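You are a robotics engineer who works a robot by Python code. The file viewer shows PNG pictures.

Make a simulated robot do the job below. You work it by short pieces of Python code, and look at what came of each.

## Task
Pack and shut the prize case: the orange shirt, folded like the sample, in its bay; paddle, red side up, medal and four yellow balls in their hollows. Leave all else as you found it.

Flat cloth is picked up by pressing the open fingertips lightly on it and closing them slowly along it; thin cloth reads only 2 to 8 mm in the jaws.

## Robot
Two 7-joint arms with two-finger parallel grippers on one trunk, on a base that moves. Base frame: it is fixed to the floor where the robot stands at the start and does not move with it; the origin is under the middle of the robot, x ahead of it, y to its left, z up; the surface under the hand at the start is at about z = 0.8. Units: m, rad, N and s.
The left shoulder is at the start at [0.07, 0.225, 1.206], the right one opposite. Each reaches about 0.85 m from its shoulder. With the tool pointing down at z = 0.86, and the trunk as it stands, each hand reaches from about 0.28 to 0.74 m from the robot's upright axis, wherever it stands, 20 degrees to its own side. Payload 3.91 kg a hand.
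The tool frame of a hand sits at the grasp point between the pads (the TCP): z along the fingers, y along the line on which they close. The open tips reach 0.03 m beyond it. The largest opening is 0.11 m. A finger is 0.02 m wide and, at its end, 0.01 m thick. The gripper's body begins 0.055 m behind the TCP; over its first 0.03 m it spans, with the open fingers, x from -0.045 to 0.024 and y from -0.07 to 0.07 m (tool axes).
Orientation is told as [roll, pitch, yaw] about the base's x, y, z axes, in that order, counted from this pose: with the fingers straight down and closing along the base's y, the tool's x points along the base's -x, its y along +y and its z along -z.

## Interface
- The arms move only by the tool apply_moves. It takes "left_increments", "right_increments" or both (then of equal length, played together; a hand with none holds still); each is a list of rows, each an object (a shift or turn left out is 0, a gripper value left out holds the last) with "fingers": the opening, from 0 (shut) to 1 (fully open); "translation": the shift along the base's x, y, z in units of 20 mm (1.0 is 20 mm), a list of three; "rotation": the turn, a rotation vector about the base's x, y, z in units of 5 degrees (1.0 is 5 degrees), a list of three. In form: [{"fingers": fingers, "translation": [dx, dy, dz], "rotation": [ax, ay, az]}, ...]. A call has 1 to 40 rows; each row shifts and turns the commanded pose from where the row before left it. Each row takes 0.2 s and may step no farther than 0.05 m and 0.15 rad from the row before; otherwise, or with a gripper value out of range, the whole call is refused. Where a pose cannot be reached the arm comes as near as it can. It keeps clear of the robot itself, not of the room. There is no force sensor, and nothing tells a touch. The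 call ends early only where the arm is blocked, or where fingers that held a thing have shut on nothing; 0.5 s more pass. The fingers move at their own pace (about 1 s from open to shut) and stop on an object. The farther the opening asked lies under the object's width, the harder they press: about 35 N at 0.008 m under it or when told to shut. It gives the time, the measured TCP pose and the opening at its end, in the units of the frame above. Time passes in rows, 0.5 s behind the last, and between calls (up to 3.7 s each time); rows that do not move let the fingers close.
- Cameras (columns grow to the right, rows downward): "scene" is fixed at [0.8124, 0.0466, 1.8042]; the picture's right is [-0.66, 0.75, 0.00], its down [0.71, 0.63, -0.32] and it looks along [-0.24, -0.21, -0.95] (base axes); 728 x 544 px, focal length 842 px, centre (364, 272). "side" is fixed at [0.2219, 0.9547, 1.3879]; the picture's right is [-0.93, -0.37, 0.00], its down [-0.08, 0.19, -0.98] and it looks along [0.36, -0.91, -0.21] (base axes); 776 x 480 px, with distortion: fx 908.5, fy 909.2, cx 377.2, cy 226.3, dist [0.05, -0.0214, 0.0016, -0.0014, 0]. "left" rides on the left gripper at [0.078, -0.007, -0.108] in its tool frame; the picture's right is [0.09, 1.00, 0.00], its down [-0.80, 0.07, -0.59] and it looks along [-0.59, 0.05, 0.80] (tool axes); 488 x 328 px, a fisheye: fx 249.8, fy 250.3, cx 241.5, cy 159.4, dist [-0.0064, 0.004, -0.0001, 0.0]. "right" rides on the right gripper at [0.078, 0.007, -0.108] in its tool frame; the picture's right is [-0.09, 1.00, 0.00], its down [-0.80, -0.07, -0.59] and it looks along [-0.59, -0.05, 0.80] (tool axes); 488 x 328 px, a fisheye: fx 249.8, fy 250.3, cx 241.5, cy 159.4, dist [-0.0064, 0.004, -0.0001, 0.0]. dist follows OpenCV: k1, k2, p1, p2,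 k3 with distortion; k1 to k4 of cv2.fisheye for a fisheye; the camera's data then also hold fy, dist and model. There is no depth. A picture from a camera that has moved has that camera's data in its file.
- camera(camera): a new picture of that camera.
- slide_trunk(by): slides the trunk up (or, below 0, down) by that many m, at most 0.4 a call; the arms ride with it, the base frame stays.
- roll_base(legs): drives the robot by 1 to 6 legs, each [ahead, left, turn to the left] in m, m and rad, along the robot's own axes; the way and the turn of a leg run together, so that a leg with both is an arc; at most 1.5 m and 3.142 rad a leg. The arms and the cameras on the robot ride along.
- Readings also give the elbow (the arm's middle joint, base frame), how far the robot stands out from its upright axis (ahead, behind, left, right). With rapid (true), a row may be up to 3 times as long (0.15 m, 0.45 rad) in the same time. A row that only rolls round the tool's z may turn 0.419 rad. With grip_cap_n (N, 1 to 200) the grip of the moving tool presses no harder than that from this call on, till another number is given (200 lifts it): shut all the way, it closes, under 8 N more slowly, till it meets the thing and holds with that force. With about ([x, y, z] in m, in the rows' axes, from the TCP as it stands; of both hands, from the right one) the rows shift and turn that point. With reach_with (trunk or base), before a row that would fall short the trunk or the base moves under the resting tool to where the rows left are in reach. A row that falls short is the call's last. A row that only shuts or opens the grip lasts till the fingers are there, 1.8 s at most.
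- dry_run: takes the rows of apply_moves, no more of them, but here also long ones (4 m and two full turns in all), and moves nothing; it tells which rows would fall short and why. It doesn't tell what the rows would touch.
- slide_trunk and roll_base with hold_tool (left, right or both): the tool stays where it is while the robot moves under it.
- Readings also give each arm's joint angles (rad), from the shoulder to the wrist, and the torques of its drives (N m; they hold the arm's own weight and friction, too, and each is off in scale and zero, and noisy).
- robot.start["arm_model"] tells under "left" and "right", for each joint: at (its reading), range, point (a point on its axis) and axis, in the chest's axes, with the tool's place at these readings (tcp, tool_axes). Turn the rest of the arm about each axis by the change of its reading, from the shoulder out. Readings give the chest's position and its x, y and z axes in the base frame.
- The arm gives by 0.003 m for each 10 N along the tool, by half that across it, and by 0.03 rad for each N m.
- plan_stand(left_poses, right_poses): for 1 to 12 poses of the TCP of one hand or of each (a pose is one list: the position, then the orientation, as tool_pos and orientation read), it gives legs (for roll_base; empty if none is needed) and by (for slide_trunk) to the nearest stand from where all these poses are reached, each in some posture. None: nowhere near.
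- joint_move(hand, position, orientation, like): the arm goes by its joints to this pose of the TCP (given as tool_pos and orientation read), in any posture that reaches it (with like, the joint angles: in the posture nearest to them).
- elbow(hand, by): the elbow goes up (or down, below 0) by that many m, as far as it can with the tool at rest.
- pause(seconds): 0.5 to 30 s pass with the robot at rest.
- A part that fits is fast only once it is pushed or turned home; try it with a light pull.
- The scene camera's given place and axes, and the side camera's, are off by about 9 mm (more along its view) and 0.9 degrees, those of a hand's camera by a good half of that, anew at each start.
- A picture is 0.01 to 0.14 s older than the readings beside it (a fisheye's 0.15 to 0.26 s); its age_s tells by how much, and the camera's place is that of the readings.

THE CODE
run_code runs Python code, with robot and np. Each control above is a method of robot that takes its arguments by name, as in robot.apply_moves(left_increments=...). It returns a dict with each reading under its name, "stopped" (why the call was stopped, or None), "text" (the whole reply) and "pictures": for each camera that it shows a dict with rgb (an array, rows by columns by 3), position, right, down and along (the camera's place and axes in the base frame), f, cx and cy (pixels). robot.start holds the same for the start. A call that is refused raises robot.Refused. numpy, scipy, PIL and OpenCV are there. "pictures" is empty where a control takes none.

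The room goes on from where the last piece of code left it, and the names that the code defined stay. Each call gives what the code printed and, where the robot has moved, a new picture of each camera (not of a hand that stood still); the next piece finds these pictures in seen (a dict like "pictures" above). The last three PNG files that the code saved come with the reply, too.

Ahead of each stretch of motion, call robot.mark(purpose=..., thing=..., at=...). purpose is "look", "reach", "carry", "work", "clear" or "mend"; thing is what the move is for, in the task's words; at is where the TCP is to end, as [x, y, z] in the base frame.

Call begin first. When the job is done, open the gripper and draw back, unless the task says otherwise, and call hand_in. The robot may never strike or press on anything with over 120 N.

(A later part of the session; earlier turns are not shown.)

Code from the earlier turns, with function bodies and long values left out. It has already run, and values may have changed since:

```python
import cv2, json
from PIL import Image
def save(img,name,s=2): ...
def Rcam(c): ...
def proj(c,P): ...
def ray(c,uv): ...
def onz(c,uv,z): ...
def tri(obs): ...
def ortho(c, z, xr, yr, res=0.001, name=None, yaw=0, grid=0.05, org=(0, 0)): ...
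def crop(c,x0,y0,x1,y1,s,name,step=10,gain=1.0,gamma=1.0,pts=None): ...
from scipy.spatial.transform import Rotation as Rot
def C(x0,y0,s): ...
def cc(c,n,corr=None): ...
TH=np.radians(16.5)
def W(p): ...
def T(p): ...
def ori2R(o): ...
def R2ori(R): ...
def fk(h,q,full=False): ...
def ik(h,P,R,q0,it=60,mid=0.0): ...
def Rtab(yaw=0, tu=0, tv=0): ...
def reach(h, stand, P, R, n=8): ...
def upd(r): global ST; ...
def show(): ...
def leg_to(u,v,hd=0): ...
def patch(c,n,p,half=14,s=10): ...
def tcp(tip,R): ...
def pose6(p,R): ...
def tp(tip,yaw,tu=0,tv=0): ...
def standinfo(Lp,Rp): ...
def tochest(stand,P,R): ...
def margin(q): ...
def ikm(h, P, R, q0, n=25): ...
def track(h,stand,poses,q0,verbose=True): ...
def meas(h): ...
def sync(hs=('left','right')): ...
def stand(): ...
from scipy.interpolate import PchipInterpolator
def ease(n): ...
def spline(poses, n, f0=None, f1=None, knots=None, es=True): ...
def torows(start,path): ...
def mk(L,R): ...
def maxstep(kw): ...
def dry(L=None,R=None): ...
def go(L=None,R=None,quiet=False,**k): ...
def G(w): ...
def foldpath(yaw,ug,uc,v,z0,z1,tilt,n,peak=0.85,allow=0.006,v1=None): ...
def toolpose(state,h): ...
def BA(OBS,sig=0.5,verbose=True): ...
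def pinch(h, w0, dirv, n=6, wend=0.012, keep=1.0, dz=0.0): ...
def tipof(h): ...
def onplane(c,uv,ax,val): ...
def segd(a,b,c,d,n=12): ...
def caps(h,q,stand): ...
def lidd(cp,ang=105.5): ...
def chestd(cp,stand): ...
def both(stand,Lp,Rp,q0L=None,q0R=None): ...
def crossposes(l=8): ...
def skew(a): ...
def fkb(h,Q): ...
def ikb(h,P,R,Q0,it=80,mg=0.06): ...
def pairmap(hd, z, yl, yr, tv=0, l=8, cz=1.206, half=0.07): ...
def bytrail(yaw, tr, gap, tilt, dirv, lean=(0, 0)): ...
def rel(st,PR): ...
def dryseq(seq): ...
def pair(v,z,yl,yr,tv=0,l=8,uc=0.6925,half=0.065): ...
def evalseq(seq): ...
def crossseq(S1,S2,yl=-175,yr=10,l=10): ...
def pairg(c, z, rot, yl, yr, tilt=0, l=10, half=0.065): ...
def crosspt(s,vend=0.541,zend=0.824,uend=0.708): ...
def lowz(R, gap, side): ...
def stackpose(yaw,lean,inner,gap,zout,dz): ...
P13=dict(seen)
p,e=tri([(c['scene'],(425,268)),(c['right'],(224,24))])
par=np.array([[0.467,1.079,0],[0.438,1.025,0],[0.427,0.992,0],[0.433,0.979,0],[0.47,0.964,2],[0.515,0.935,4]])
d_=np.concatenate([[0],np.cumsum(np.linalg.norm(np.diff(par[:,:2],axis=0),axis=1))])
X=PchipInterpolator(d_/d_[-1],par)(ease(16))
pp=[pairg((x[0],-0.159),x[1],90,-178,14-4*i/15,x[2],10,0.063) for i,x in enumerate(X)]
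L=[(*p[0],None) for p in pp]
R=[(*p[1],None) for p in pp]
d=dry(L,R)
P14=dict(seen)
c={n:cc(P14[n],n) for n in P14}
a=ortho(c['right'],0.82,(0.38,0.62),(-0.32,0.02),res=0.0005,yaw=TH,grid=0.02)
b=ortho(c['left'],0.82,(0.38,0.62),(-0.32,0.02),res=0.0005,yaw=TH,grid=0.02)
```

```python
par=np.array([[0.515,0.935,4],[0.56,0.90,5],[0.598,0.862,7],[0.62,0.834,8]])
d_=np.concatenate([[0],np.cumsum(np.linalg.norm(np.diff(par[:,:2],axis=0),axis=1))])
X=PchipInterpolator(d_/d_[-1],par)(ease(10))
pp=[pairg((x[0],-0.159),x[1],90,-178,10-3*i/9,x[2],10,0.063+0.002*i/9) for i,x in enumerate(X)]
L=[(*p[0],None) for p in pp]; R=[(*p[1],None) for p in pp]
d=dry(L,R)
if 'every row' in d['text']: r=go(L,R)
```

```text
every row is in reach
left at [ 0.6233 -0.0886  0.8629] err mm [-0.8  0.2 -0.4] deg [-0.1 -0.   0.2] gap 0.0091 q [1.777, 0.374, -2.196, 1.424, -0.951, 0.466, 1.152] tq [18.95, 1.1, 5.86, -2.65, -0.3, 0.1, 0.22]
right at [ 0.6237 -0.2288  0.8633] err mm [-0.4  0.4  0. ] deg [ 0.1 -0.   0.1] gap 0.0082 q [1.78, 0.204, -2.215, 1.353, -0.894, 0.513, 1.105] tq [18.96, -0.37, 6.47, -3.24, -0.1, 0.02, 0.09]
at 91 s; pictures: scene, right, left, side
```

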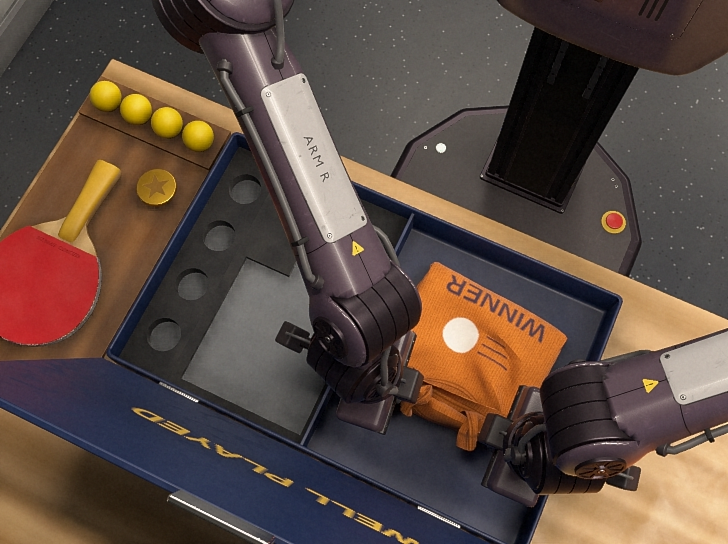

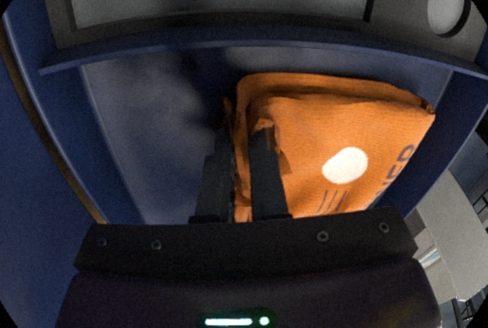

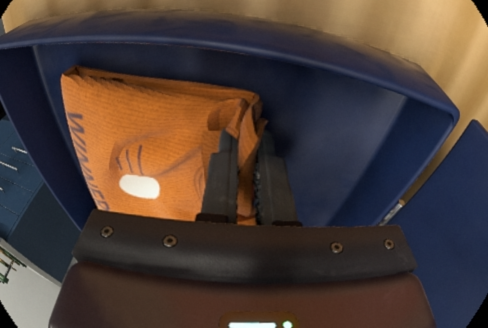

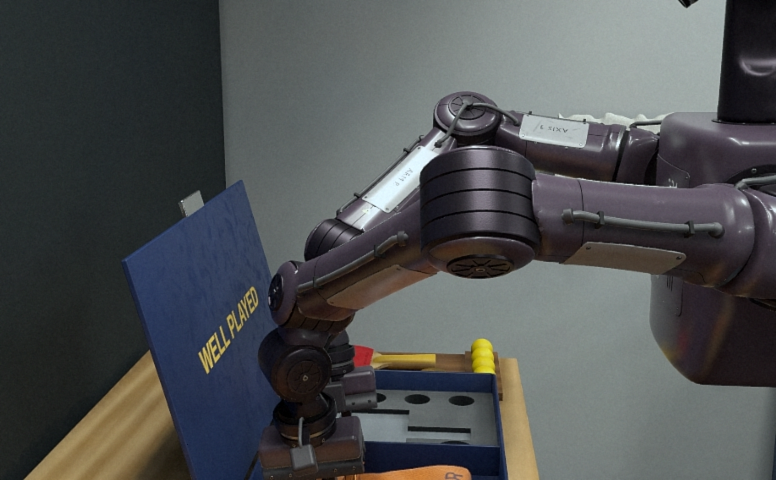

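```python
P15=dict(seen); c={n:cc(P15[n],n) for n in P15}
Image.fromarray(np.hstack([crop(P15['left'],50,50,300,230,3,None,step=20,gamma=0.8),crop(P15['right'],200,50,450,230,3,None,step=20,gamma=0.8)])).save('a.png')
a=ortho(c['scene'],0.825,(0.40,0.74),(-0.31,-0.01),res=0.0004,yaw=TH,grid=0.02,name='b.png')
crop(P15['side'],240,400,520,480,5,'c.png',step=20,gamma=0.8)
for uv,uv2 in (((435,262),(435,113)),): print(T(tri([(c['scene'],uv),(c['right'],uv2)])[0]))
print(T(tri([(c['scene'],(567,336)),(c['left'],(62,75))])[0]))
print('ball',T(tri([(c['scene'],(460,334)),(c['left'],(140,187)),(c['right'],(345,165))])[0]))
```

```text
[ 0.45603606 -0.24293252  0.83361887]
[ 0.47335823 -0.06529981  0.82786483]
ball [ 0.52552709 -0.18036834  0.82769482]
at 91 s; pictures: a.png, b.png, c.png
```

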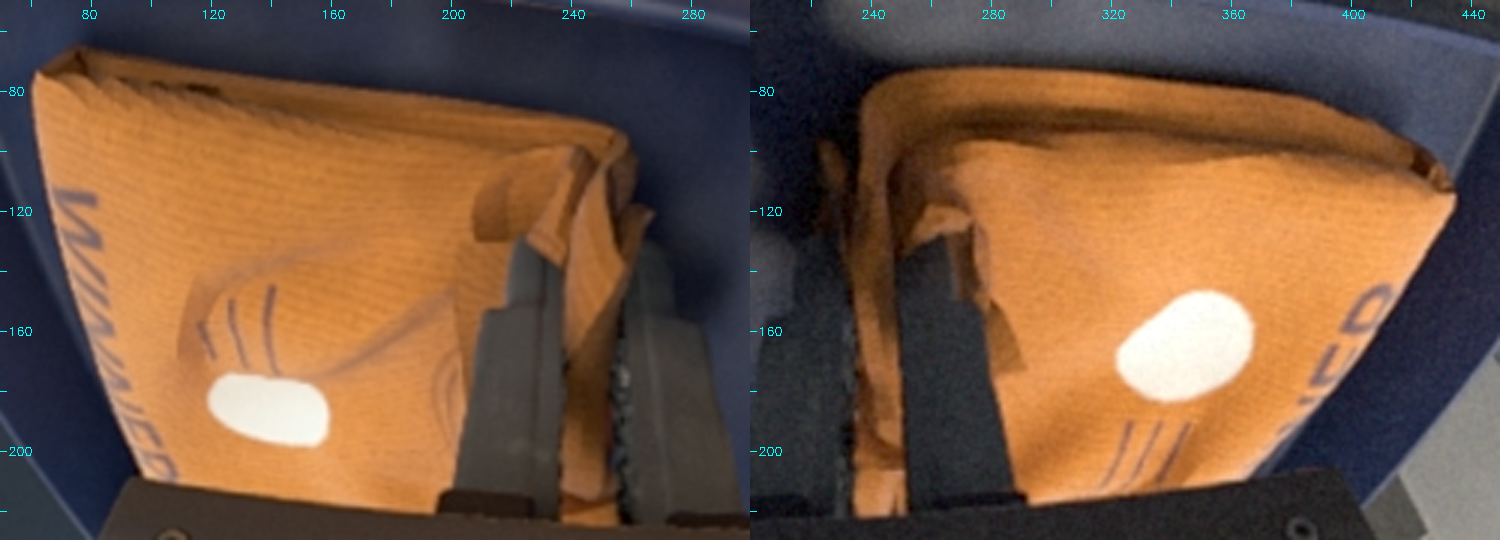

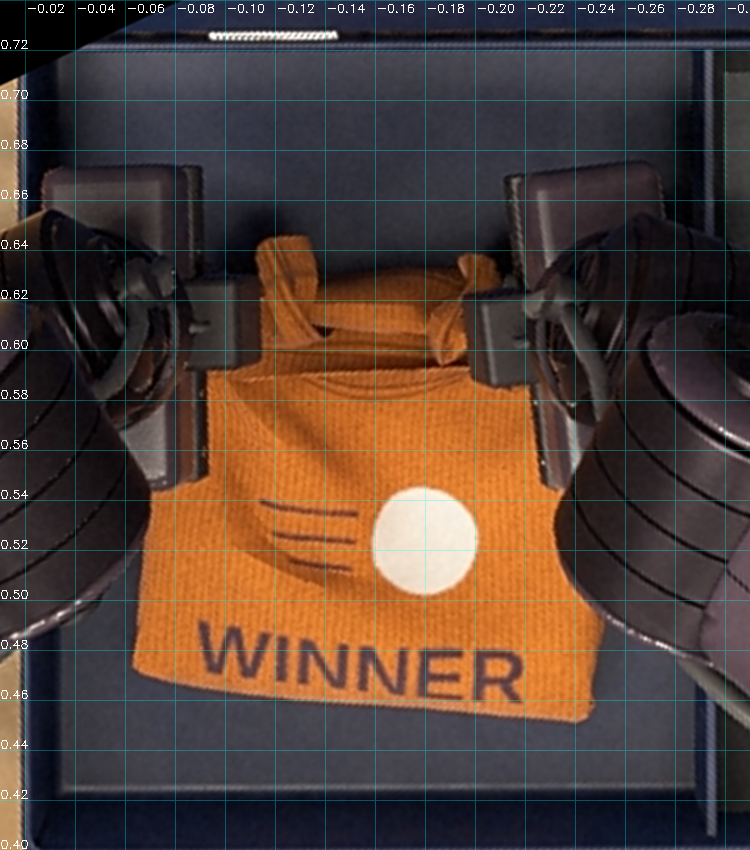

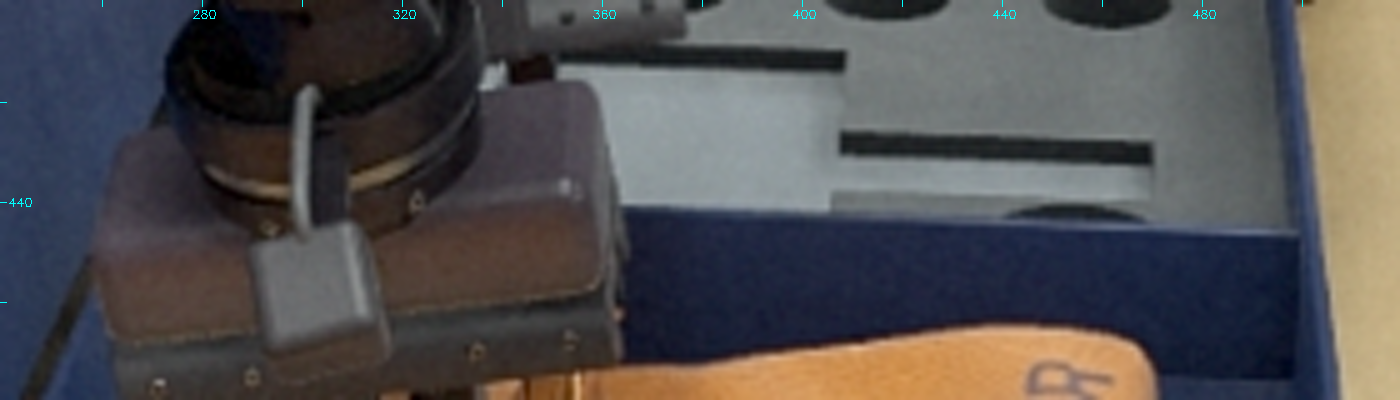

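```python
def pairpath(par,n,yr=8,half=0.065,v=-0.159,dual=0.0):
    par=np.array(par,float); d_=np.concatenate([[0],np.cumsum(np.linalg.norm(np.diff(par[:,:2],axis=0),axis=1))])
    X=PchipInterpolator(d_/d_[-1],par)(np.clip(ease(n),0,1))
    pp=[pairg((x[0],v),x[1],90+(x[3] if len(x)>3 else 0),-178,yr,x[2],10,half) for x in X]
    return [(*p[0],None) for p in pp],[(*p[1],None) for p in pp]
L,R=pairpath([[0.62,0.834,8],[0.575,0.89,5],[0.52,0.96,2],[0.47,1.03,0],[0.42,1.06,0],[0.372,1.052,0]],18,yr=7)
L2,R2=pairpath([[0.372,1.052,0],[0.375,1.02,0],[0.42,0.995,0],[0.47,0.95,2],[0.52,0.895,4],[0.57,0.85,6],[0.625,0.832,8]],20,yr=7)
print(maxstep(mk(L+L2,R+R2)))
robot.mark(purpose='mend',thing='folded orange shirt: lay it again, taut',at=W([0.62,-0.159,0.86]).tolist())
d=dry(L+L2,R+R2)
if 'every row' in d['text']: r=go(L,R)
```

```text
{'left_increments': (np.float64(0.025), np.float64(0.014), 38), 'right_increments': (np.float64(0.025), np.float64(0.014), 38)}
left hand would fall short: row 18, 19 (row 18: joint 4, 5 at its end (1 is at the shoulder); short by 0.006 m and 0.0 rad; another posture of the arm reaches the last pose; with reach_with the robot looks for a place from which the rows are in reach)
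at 91 s; pictures: scene, side
```

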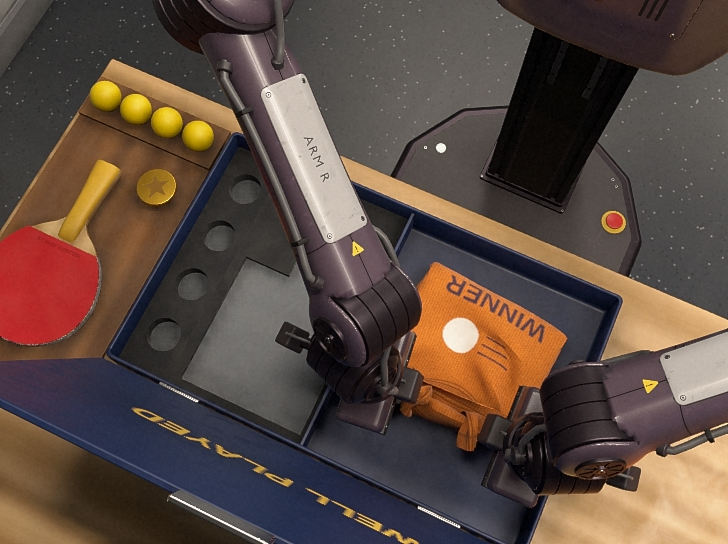

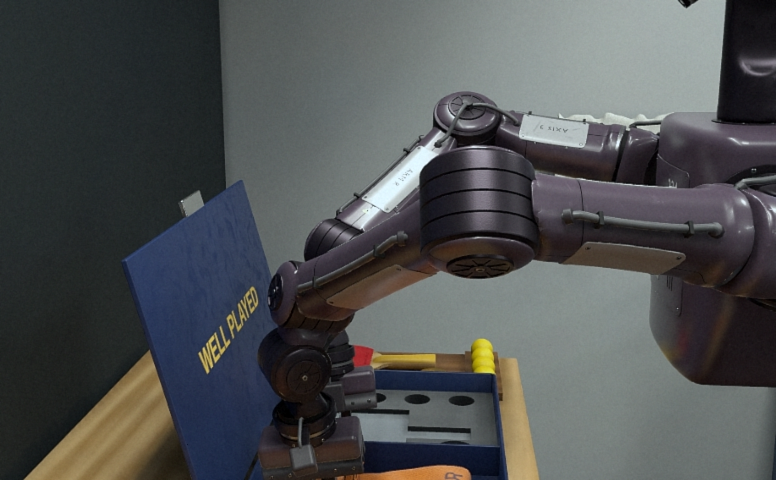

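```python
L,R=pairpath([[0.62,0.834,8],[0.575,0.89,8],[0.52,0.96,9],[0.47,1.03,10],[0.42,1.06,12],[0.378,1.052,14]],18,yr=7)
L2,R2=pairpath([[0.378,1.052,14],[0.38,1.02,14],[0.42,0.995,14],[0.47,0.95,13],[0.52,0.895,12],[0.57,0.85,10],[0.62,0.832,8]],20,yr=7)
d=dry(L+L2,R+R2)
if 'every row' in d['text']: r=go(L,R)
```

```text
every row is in reach
left at [ 0.3852 -0.0881  1.0808] err mm [0.1 0.6 0.1] deg [-0.2 -0.2  0.1] gap 0.0091 q [2.258, 0.824, -1.763, 2.37, -1.22, 0.777, 1.745] tq [10.39, -2.06, 4.86, -4.46, -0.26, 0.58, 0.16]
right at [ 0.3847 -0.2292  1.0808] err mm [-0.4 -0.   0.1] deg [ 0.2 -0.1 -0.1] gap 0.008 q [2.229, 0.618, -1.735, 2.285, -1.105, 0.749, 1.738] tq [10.18, -1.21, 5.65, -3.75, 0.19, 0.41, 0.13]
at 95 s; pictures: scene, right, left, side
```

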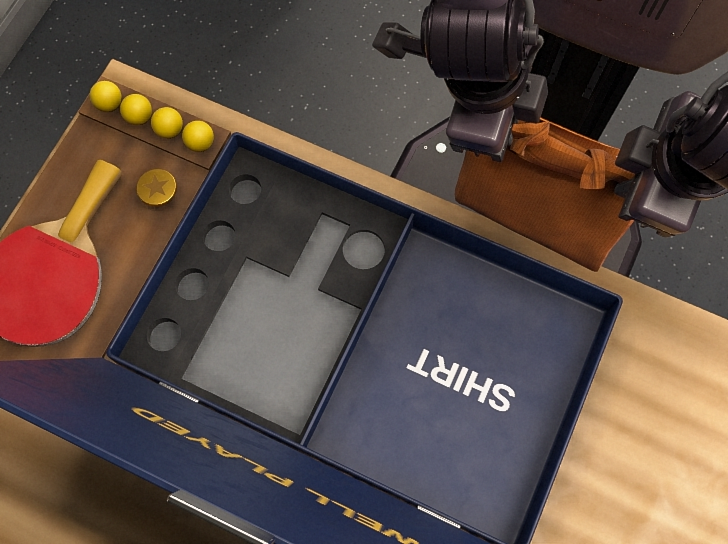

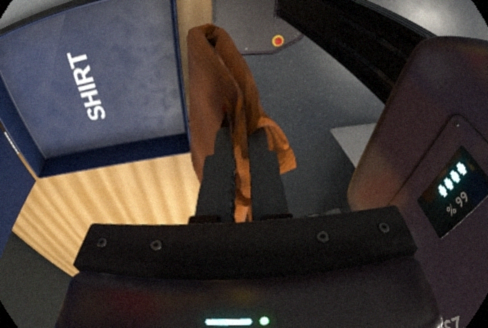

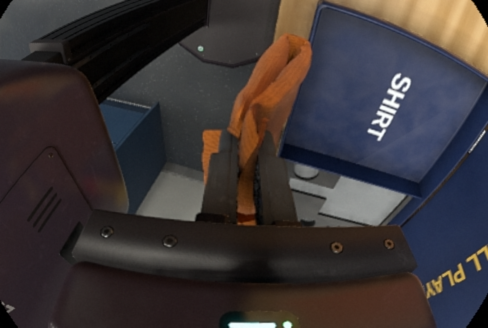

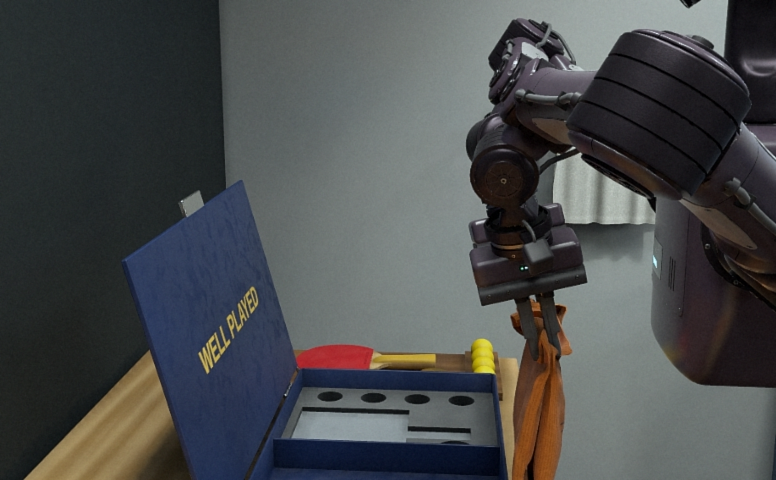

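```python
L2,R2=pairpath([[0.378,1.052,14],[0.385,1.022,14],[0.425,0.997,14],[0.475,0.952,13],[0.525,0.897,12],[0.572,0.853,11],[0.612,0.834,10]],22,yr=7)
d=dry(L2,R2)
if 'every row' in d['text']: r=go(L2,R2)
```

```text
every row is in reach
left at [ 0.6172 -0.0887  0.8627] err mm [ 0.1  0.1 -0.4] deg [-0.   0.3 -0. ] gap 0.0091 q [1.773, 0.363, -2.196, 1.408, -0.974, 0.508, 1.143] tq [18.76, 1.01, 5.94, -2.54, -0.22, 0.2, 0.2]
right at [ 0.6167 -0.2285  0.8632] err mm [-0.4  0.7  0.1] deg [ 0.1  0.2 -0.1] gap 0.0082 q [1.773, 0.202, -2.208, 1.344, -0.916, 0.546, 1.103] tq [19.58, 0.1, 6.61, -2.56, 0.04, 0.07, 0.07]
at 102 s; pictures: scene, right, left, side
```

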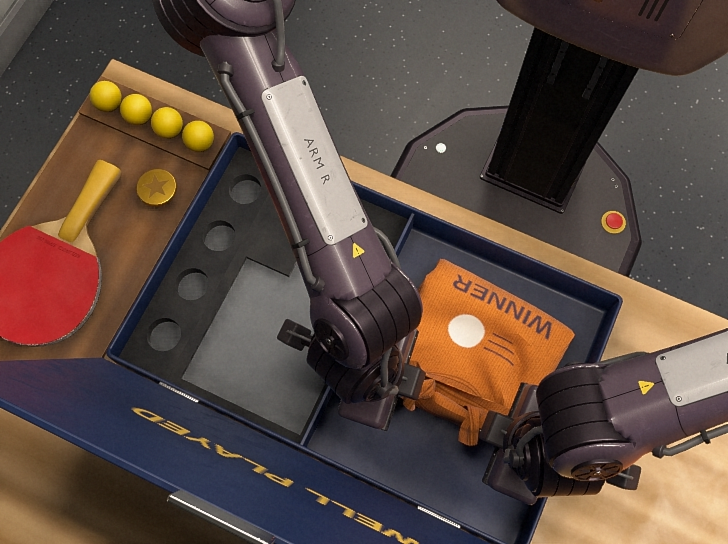

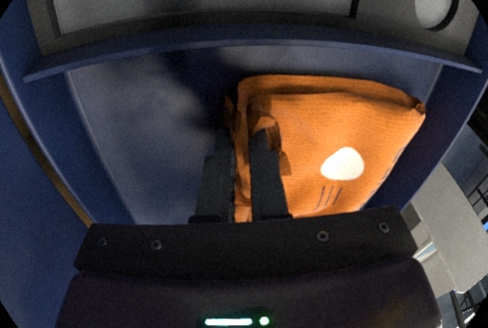

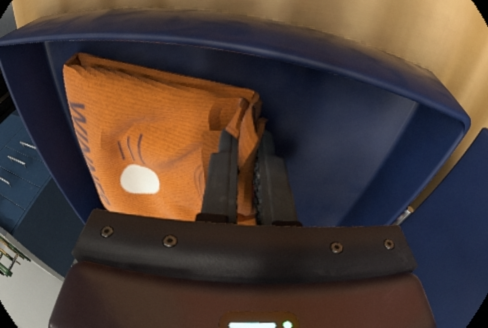

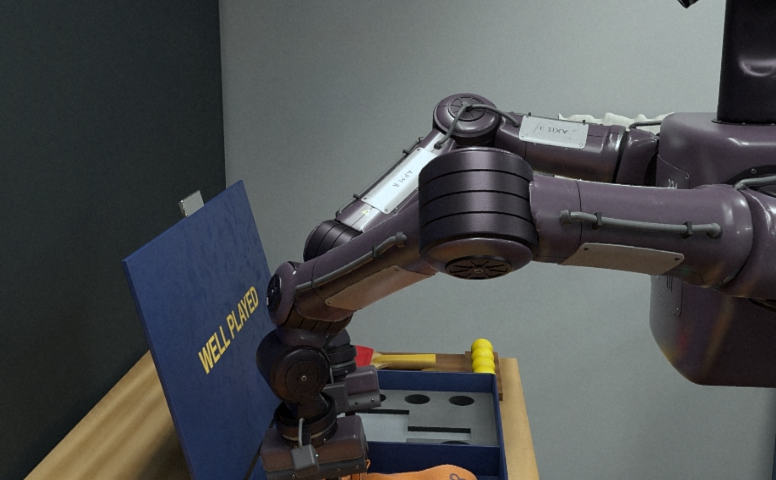

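```python
P16=dict(seen); c={n:cc(P16[n],n) for n in P16}
Image.fromarray(np.hstack([crop(P16['left'],50,40,300,230,3,None,step=20,gamma=0.8),crop(P16['right'],200,40,450,230,3,None,step=20,gamma=0.8)])).save('a.png')
a=ortho(c['scene'],0.825,(0.40,0.74),(-0.31,-0.01),res=0.0004,yaw=TH,grid=0.02,name='b.png')
print(T(tri([(c['scene'],(442,259)),(c['right'],(425,110))])[0]))
print(T(tri([(c['scene'],(575,334)),(c['left'],(65,66))])[0]))
print('ball',T(tri([(c['scene'],(465,330)),(c['left'],(140,179)),(c['right'],(342,163))])[0]))
```

```text
[ 0.44720235 -0.23706303  0.82898749]
[ 0.46831291 -0.05838949  0.8310039 ]
ball [ 0.51642713 -0.17651956  0.82548907]
at 102 s; pictures: a.png, b.png
```

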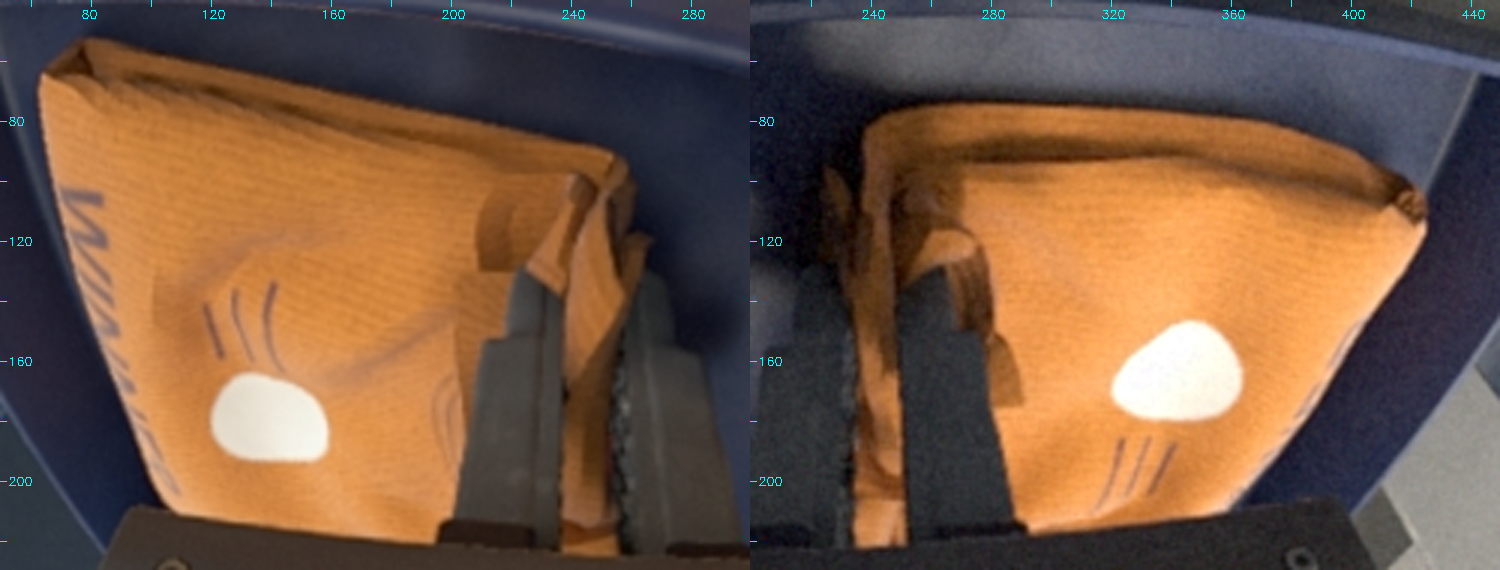

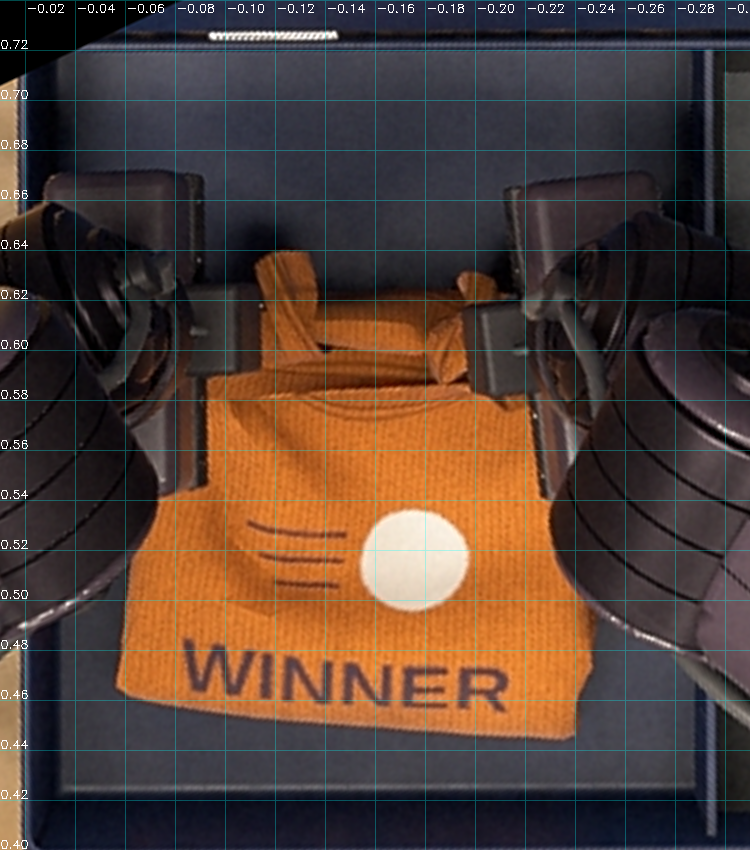

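```python
cs=cc(P13['side'],'side')
for uv in [(452,330),(435,477),(420,465),(445,472)]: print(uv,onplane(cs,uv,1,-0.07),onplane(cs,uv,1,-0.095))
cs=cc(P16['side'],'side')
for uv in [(440,464),(470,472),(400,472),(375,473)]: print(uv,[onplane(cs,uv,1,v) for v in (-0.1,-0.16,-0.23)])
import os; print(sorted(os.listdir('.'))[-40:])
crop(P16['scene'],390,240,600,460,6,'a.png',step=20);
```

```text
(452, 330) [ 0.48  -0.07   1.083] [ 0.48  -0.095  1.074]
(435, 477) [ 0.496 -0.07   0.914] [ 0.496 -0.095  0.901]
(420, 465) [ 0.512 -0.07   0.927] [ 0.513 -0.095  0.914]
(445, 472) [ 0.485 -0.07   0.92 ] [ 0.485 -0.095  0.907]
(440, 464) [array([ 0.491, -0.1  ,  0.914]), array([ 0.492, -0.16 ,  0.883]), array([ 0.493, -0.23 ,  0.848])]
(470, 472) [array([ 0.457, -0.1  ,  0.906]), array([ 0.456, -0.16 ,  0.875]), array([ 0.454, -0.23 ,  0.839])]
(400, 472) [array([ 0.536, -0.1  ,  0.902]), array([ 0.54 , -0.16 ,  0.871]), array([ 0.544, -0.23 ,  0.835])]
(375, 473) [array([ 0.565, -0.1  ,  0.9  ]), array([ 0.57 , -0.16 ,  0.868]), array([ 0.576, -0.23 ,  0.832])]
['.link', '.mark', '.new', '.shown', 'a.png', 'b.png', 'c.png', 'l0.png', 'now.json', 'pics', 'printed.txt', 'r0.png', 's0.png']
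at 102 s; pictures: a.png
```

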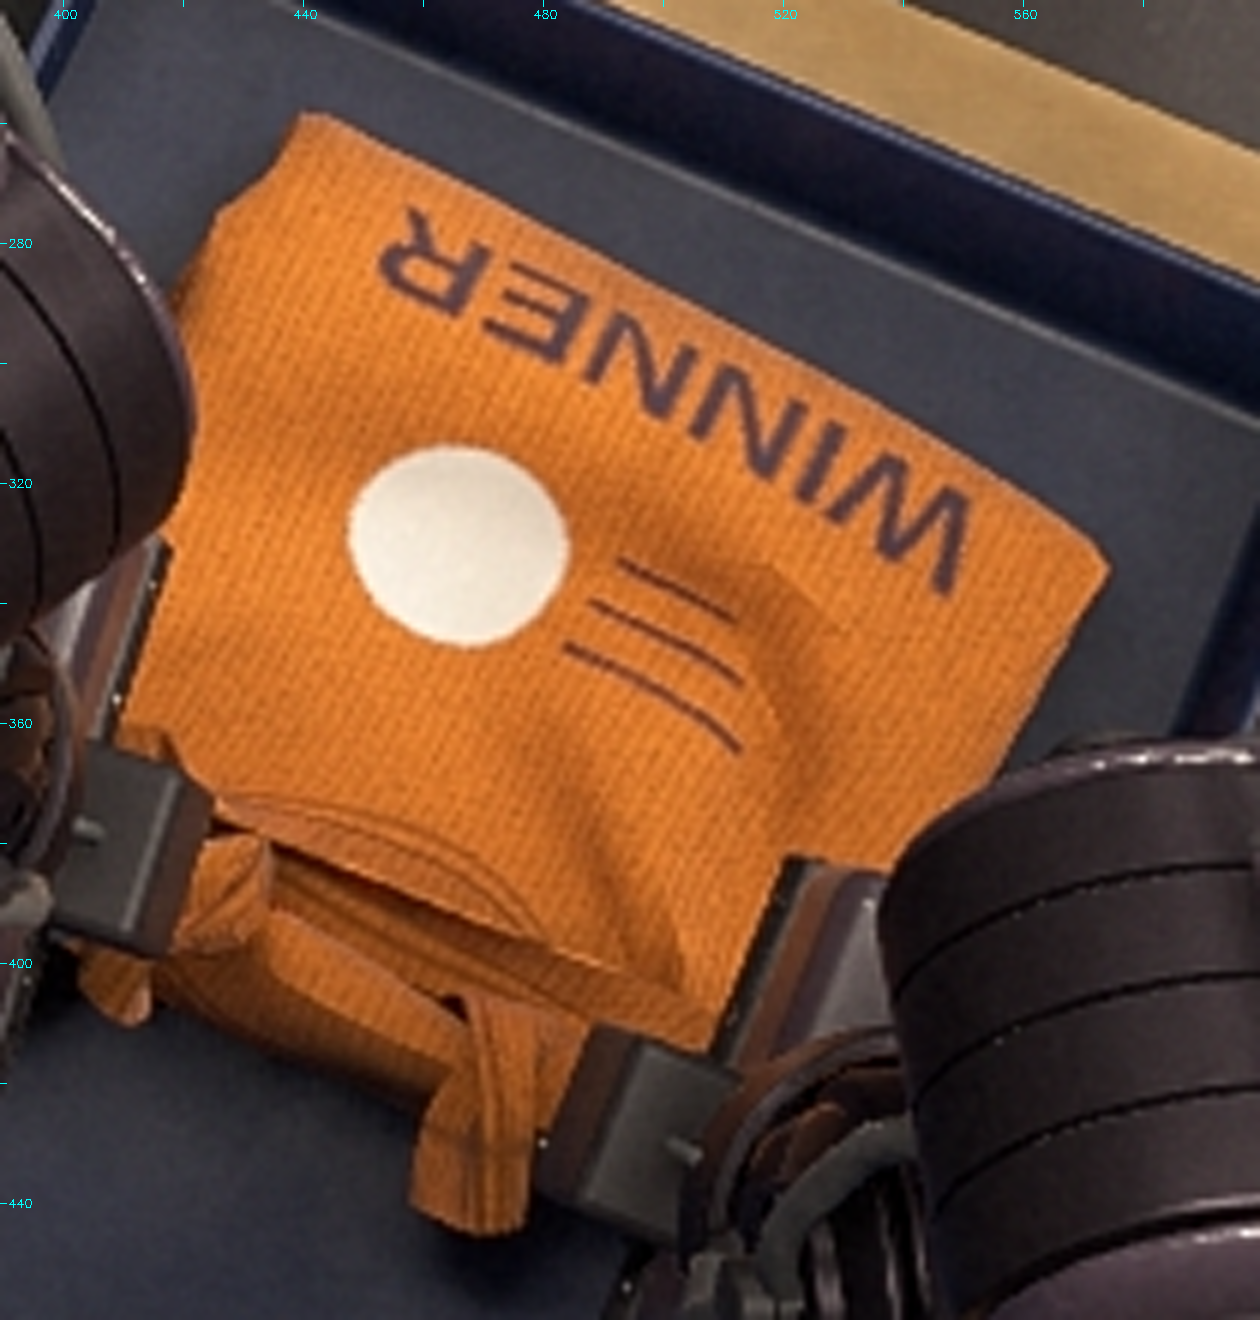

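```python
def heightmap(cams,xr,yr,zs,res=0.001,win=15,masks=None):
    best=None
    sc_=[]
    for z in zs:
        ims=[cv2.GaussianBlur(ortho(c,z,xr,yr,res=res,yaw=TH,grid=0).astype(np.float32),(0,0),1.2) for c in cams]
        g=[im[...,0]+im[...,2] for im in ims]
        def ncc(a,b):
            f=lambda x:cv2.blur(x,(win,win)); ma,mb=f(a),f(b); va,vb=f(a*a)-ma*ma,f(b*b)-mb*mb
            return (f(a*b)-ma*mb)/np.sqrt((va+30)*(vb+30))
        sc_.append(np.max([ncc(g[0],x) for x in g[1:]],0))
    sc_=np.array(sc_); return np.array(zs)[sc_.argmax(0)],sc_.max(0)
zs=np.arange(0.806,0.86,0.002)
H,Sx=heightmap([c['scene'],c['left'],c['right']],(0.43,0.63),(-0.26,-0.04),zs,win=19)
im=ortho(c['scene'],0.83,(0.43,0.63),(-0.26,-0.04),res=0.00025,yaw=TH,grid=0.02)
for i in range(5,H.shape[0],10):
    for j in range(5,H.shape[1],10):
        if Sx[i,j]>0.75: cv2.putText(im,'%d'%round((H[i,j]-0.804)*1000),(j*4-8,i*4+4),0,0.5,(0,255,0),1)
Image.fromarray(im).save('a.png')
```

```text
at 102 s; pictures: a.png
```

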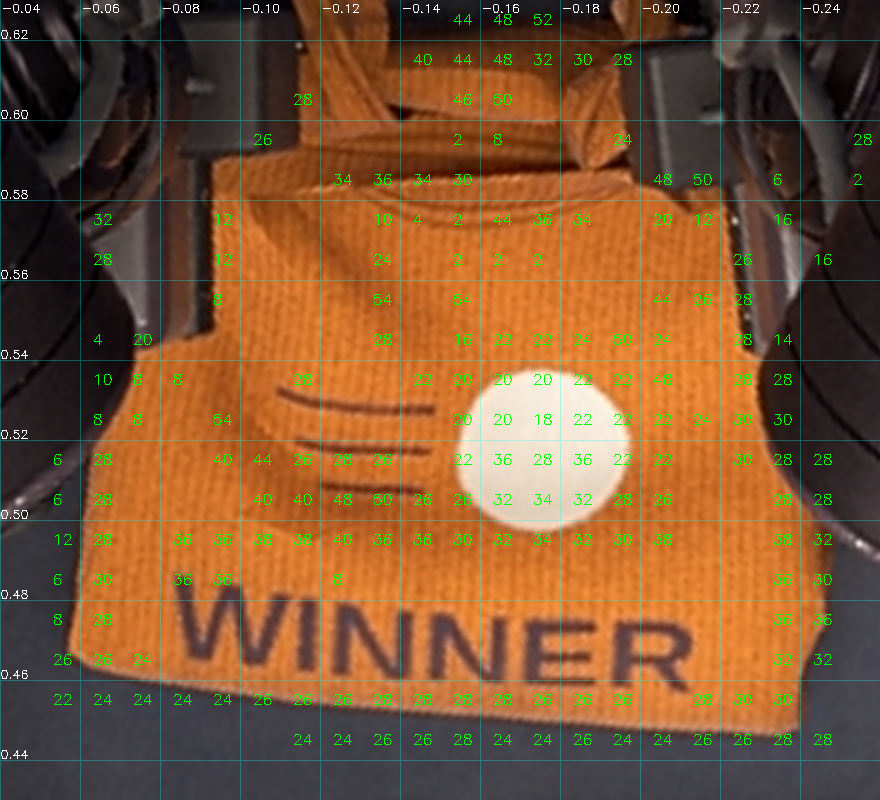

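```python
def trailpair(u,z,gap,tilt,vl=-0.094,vr=-0.224,yl=-90,yr=93,lean=8):
    # u,z: pad tip of the finger nearer to the robot; tilt>0: fingers point back to the robot
    out=[]
    for v,yaw,s in ((vl,yl,-1),(vr,yr,1)):
        R=Rot.from_euler('y',tilt,degrees=True).as_matrix()@Rtab(yaw,0,s*lean); y=R[:,1]*np.sign(R[0,1])
        out.append((tcp(np.array([u,v,z])+y*gap/2,R),R,G(gap)))
    return out
ks=[(0.6075,0.834,0.016,9),(0.607,0.834,0.028,7),(0.607,0.834,0.04,4),(0.608,0.835,0.048,1),(0.613,0.836,0.05,-2),(0.622,0.837,0.05,-5),(0.631,0.840,0.05,-8),(0.636,0.848,0.048,-10),(0.633,0.862,0.04,-11),(0.624,0.872,0.03,-12)]
pp=[trailpair(*k,yl=-88-0.2*i,yr=97-0.4*i,lean=10-0.1*i) for i,k in enumerate(ks)]
L=[p[0] for p in pp]; R=[p[1] for p in pp]
print(maxstep(mk(L,R)))
# exact clearance of the gripper bodies from the lid's inner face
def bodylid(P,R):
    cs_=np.array([P+R@[x,y,z] for x in (-0.05,0.026) for y in (-0.072,0.072) for z in (-0.055,-0.125)])
    return (0.725+(cs_[:,2]-0.857)*0.277-cs_[:,0]).min()
print(np.round([min(bodylid(*l[:2]),bodylid(*r_[:2])) for l,r_ in zip(L,R)],3))
robot.mark(purpose='clear',thing='folded orange shirt, in its bay',at=W([0.635,-0.159,0.90]).tolist())
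d=dry(L,R)
if 'every row' in d['text']: r=go(L,R)
```

```text
{'left_increments': (np.float64(0.017), np.float64(0.053), 10), 'right_increments': (np.float64(0.017), np.float64(0.052), 10)}
[0.035 0.033 0.033 0.033 0.033 0.031 0.029 0.031 0.044 0.062]
every row is in reach
left at [ 0.6322 -0.089   0.9038] err mm [-0.3  0.2 -0.3] deg [-0.3  0.2 -0. ] gap 0.0304 q [1.906, 0.515, -2.176, 1.738, -0.864, 0.079, 1.215] tq [16.84, -0.15, 6.68, -2.22, 0.21, 0.11, 0.03]
right at [ 0.6321 -0.2276  0.9042] err mm [-0.4  0.3 -0. ] deg [-0.1  0.   0.1] gap 0.0296 q [1.904, 0.323, -2.171, 1.663, -0.848, 0.105, 1.269] tq [18.0, 0.31, 7.58, -2.87, 0.35, -0.13, -0.03]
at 105 s; pictures: scene, right, left, side
```

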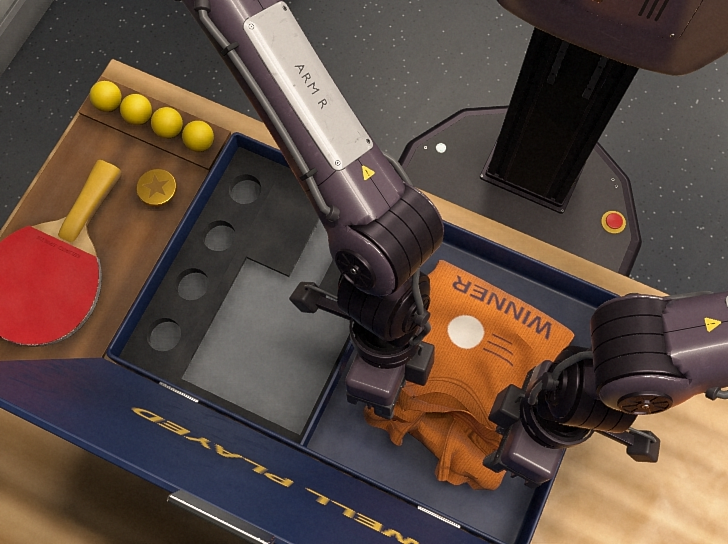

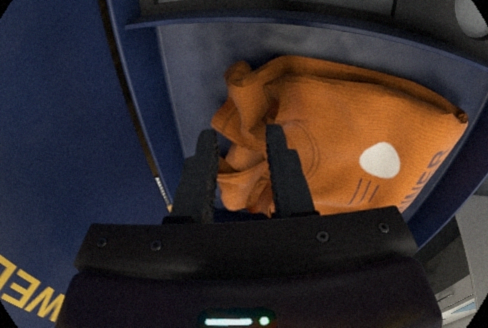

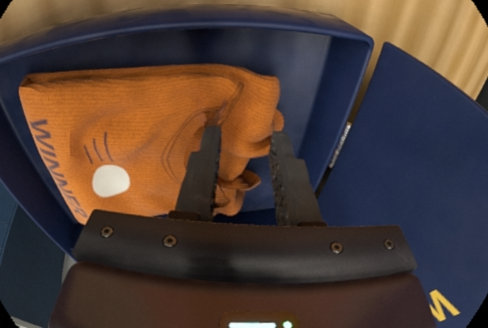

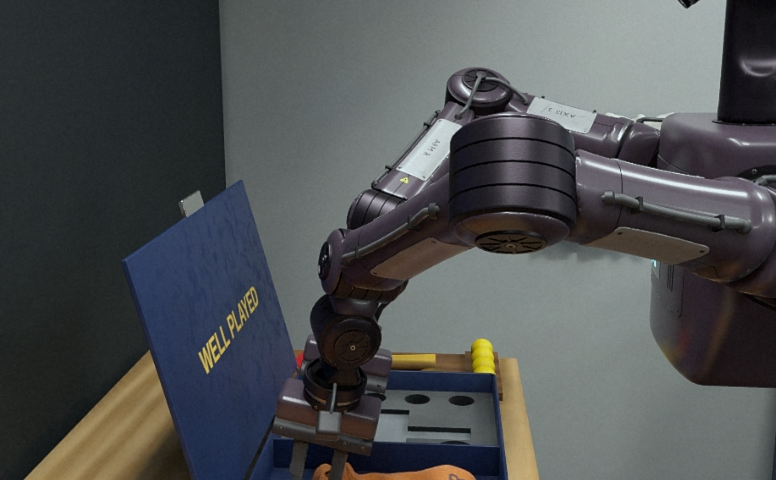

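```python
P17=dict(seen); c={n:cc(P17[n],n) for n in P17}
Image.fromarray(np.hstack([crop(P17['left'],140,50,310,230,4,None,step=20,gamma=0.8),crop(P17['right'],190,50,360,230,4,None,step=20,gamma=0.7)])).save('a.png')
a=ortho(c['scene'],0.822,(0.42,0.74),(-0.29,-0.02),res=0.0003,yaw=TH,grid=0.02,name='b.png')
a=ortho(c['right'],0.82,(0.42,0.74),(-0.29,-0.02),res=0.0004,yaw=TH,grid=0.02)
b=ortho(c['left'],0.82,(0.42,0.74),(-0.29,-0.02),res=0.0004,yaw=TH,grid=0.02)
Image.fromarray(np.hstack([b,a])).save('c.png')
```

```text
at 105 s; pictures: a.png, b.png, c.png
```

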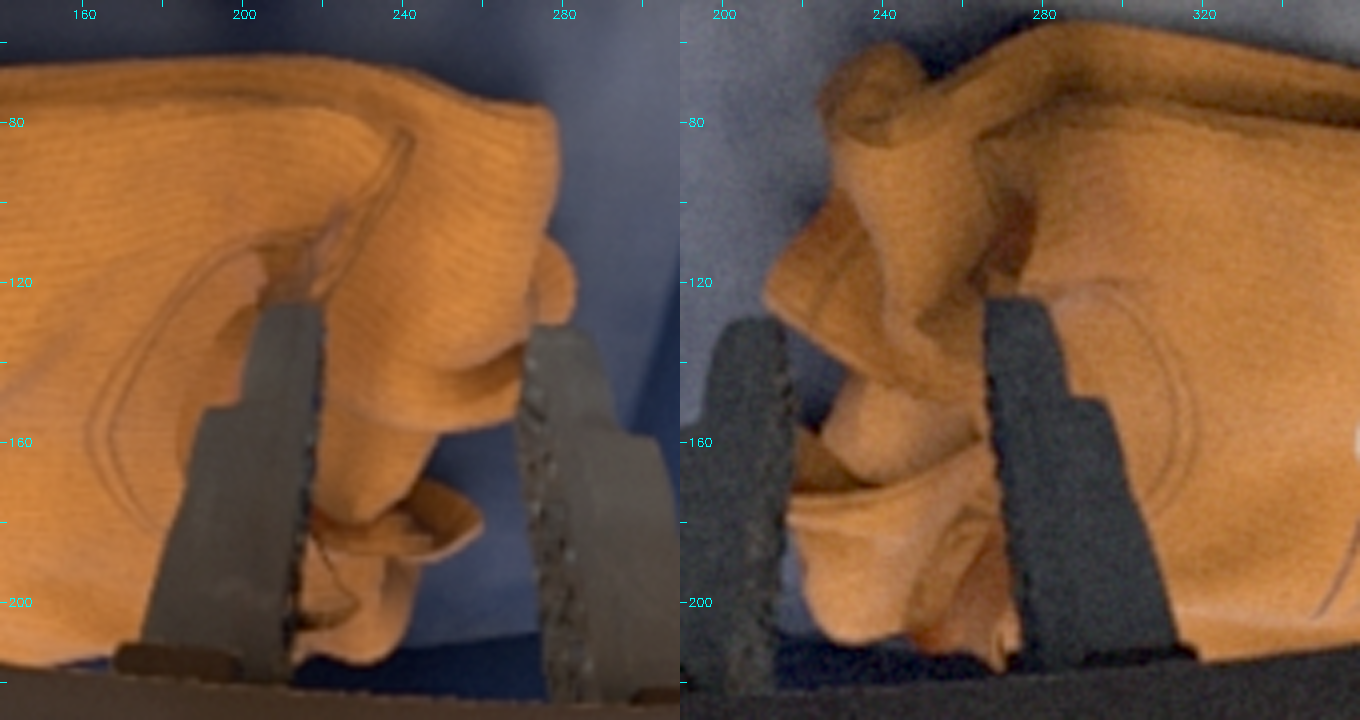

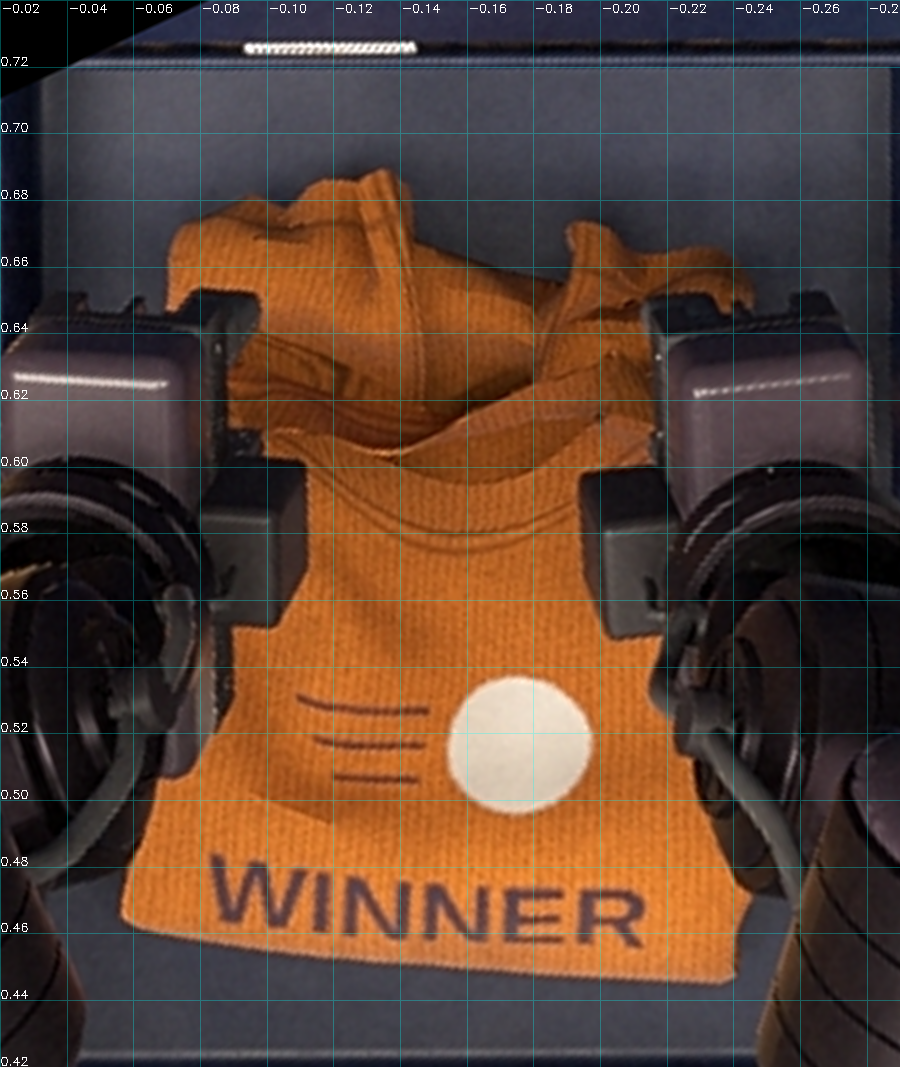

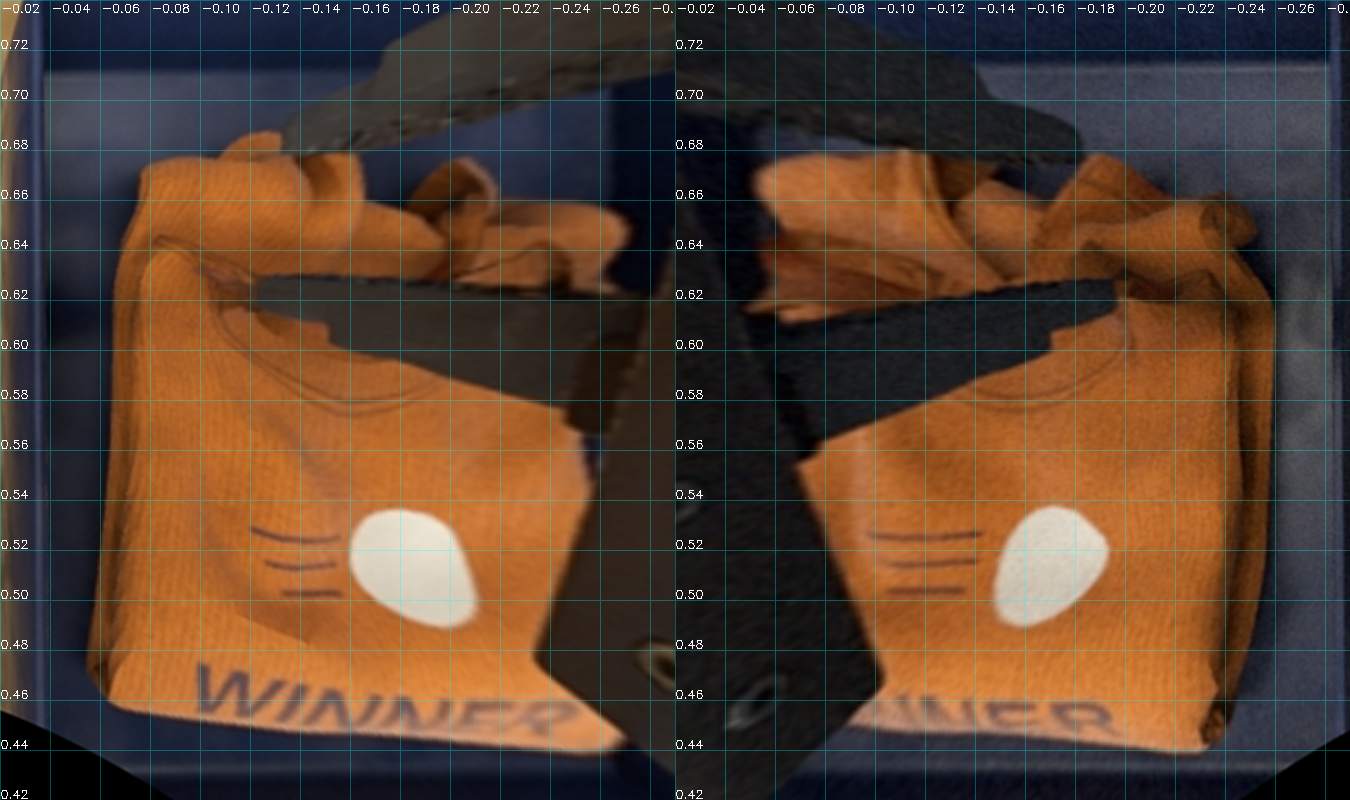

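```python
crop(c['scene'],370,360,520,500,9,'a.png',step=10,gamma=0.75)
Image.fromarray(np.hstack([crop(c['left'],185,70,255,215,9,None,step=10,gamma=0.8),crop(c['right'],235,70,305,215,9,None,step=10,gamma=0.65)])).save('b.png')
crop(c['side'],280,440,500,480,7,'c.png',step=10,gamma=0.7);
```

```text
at 105 s; pictures: a.png, b.png, c.png
```

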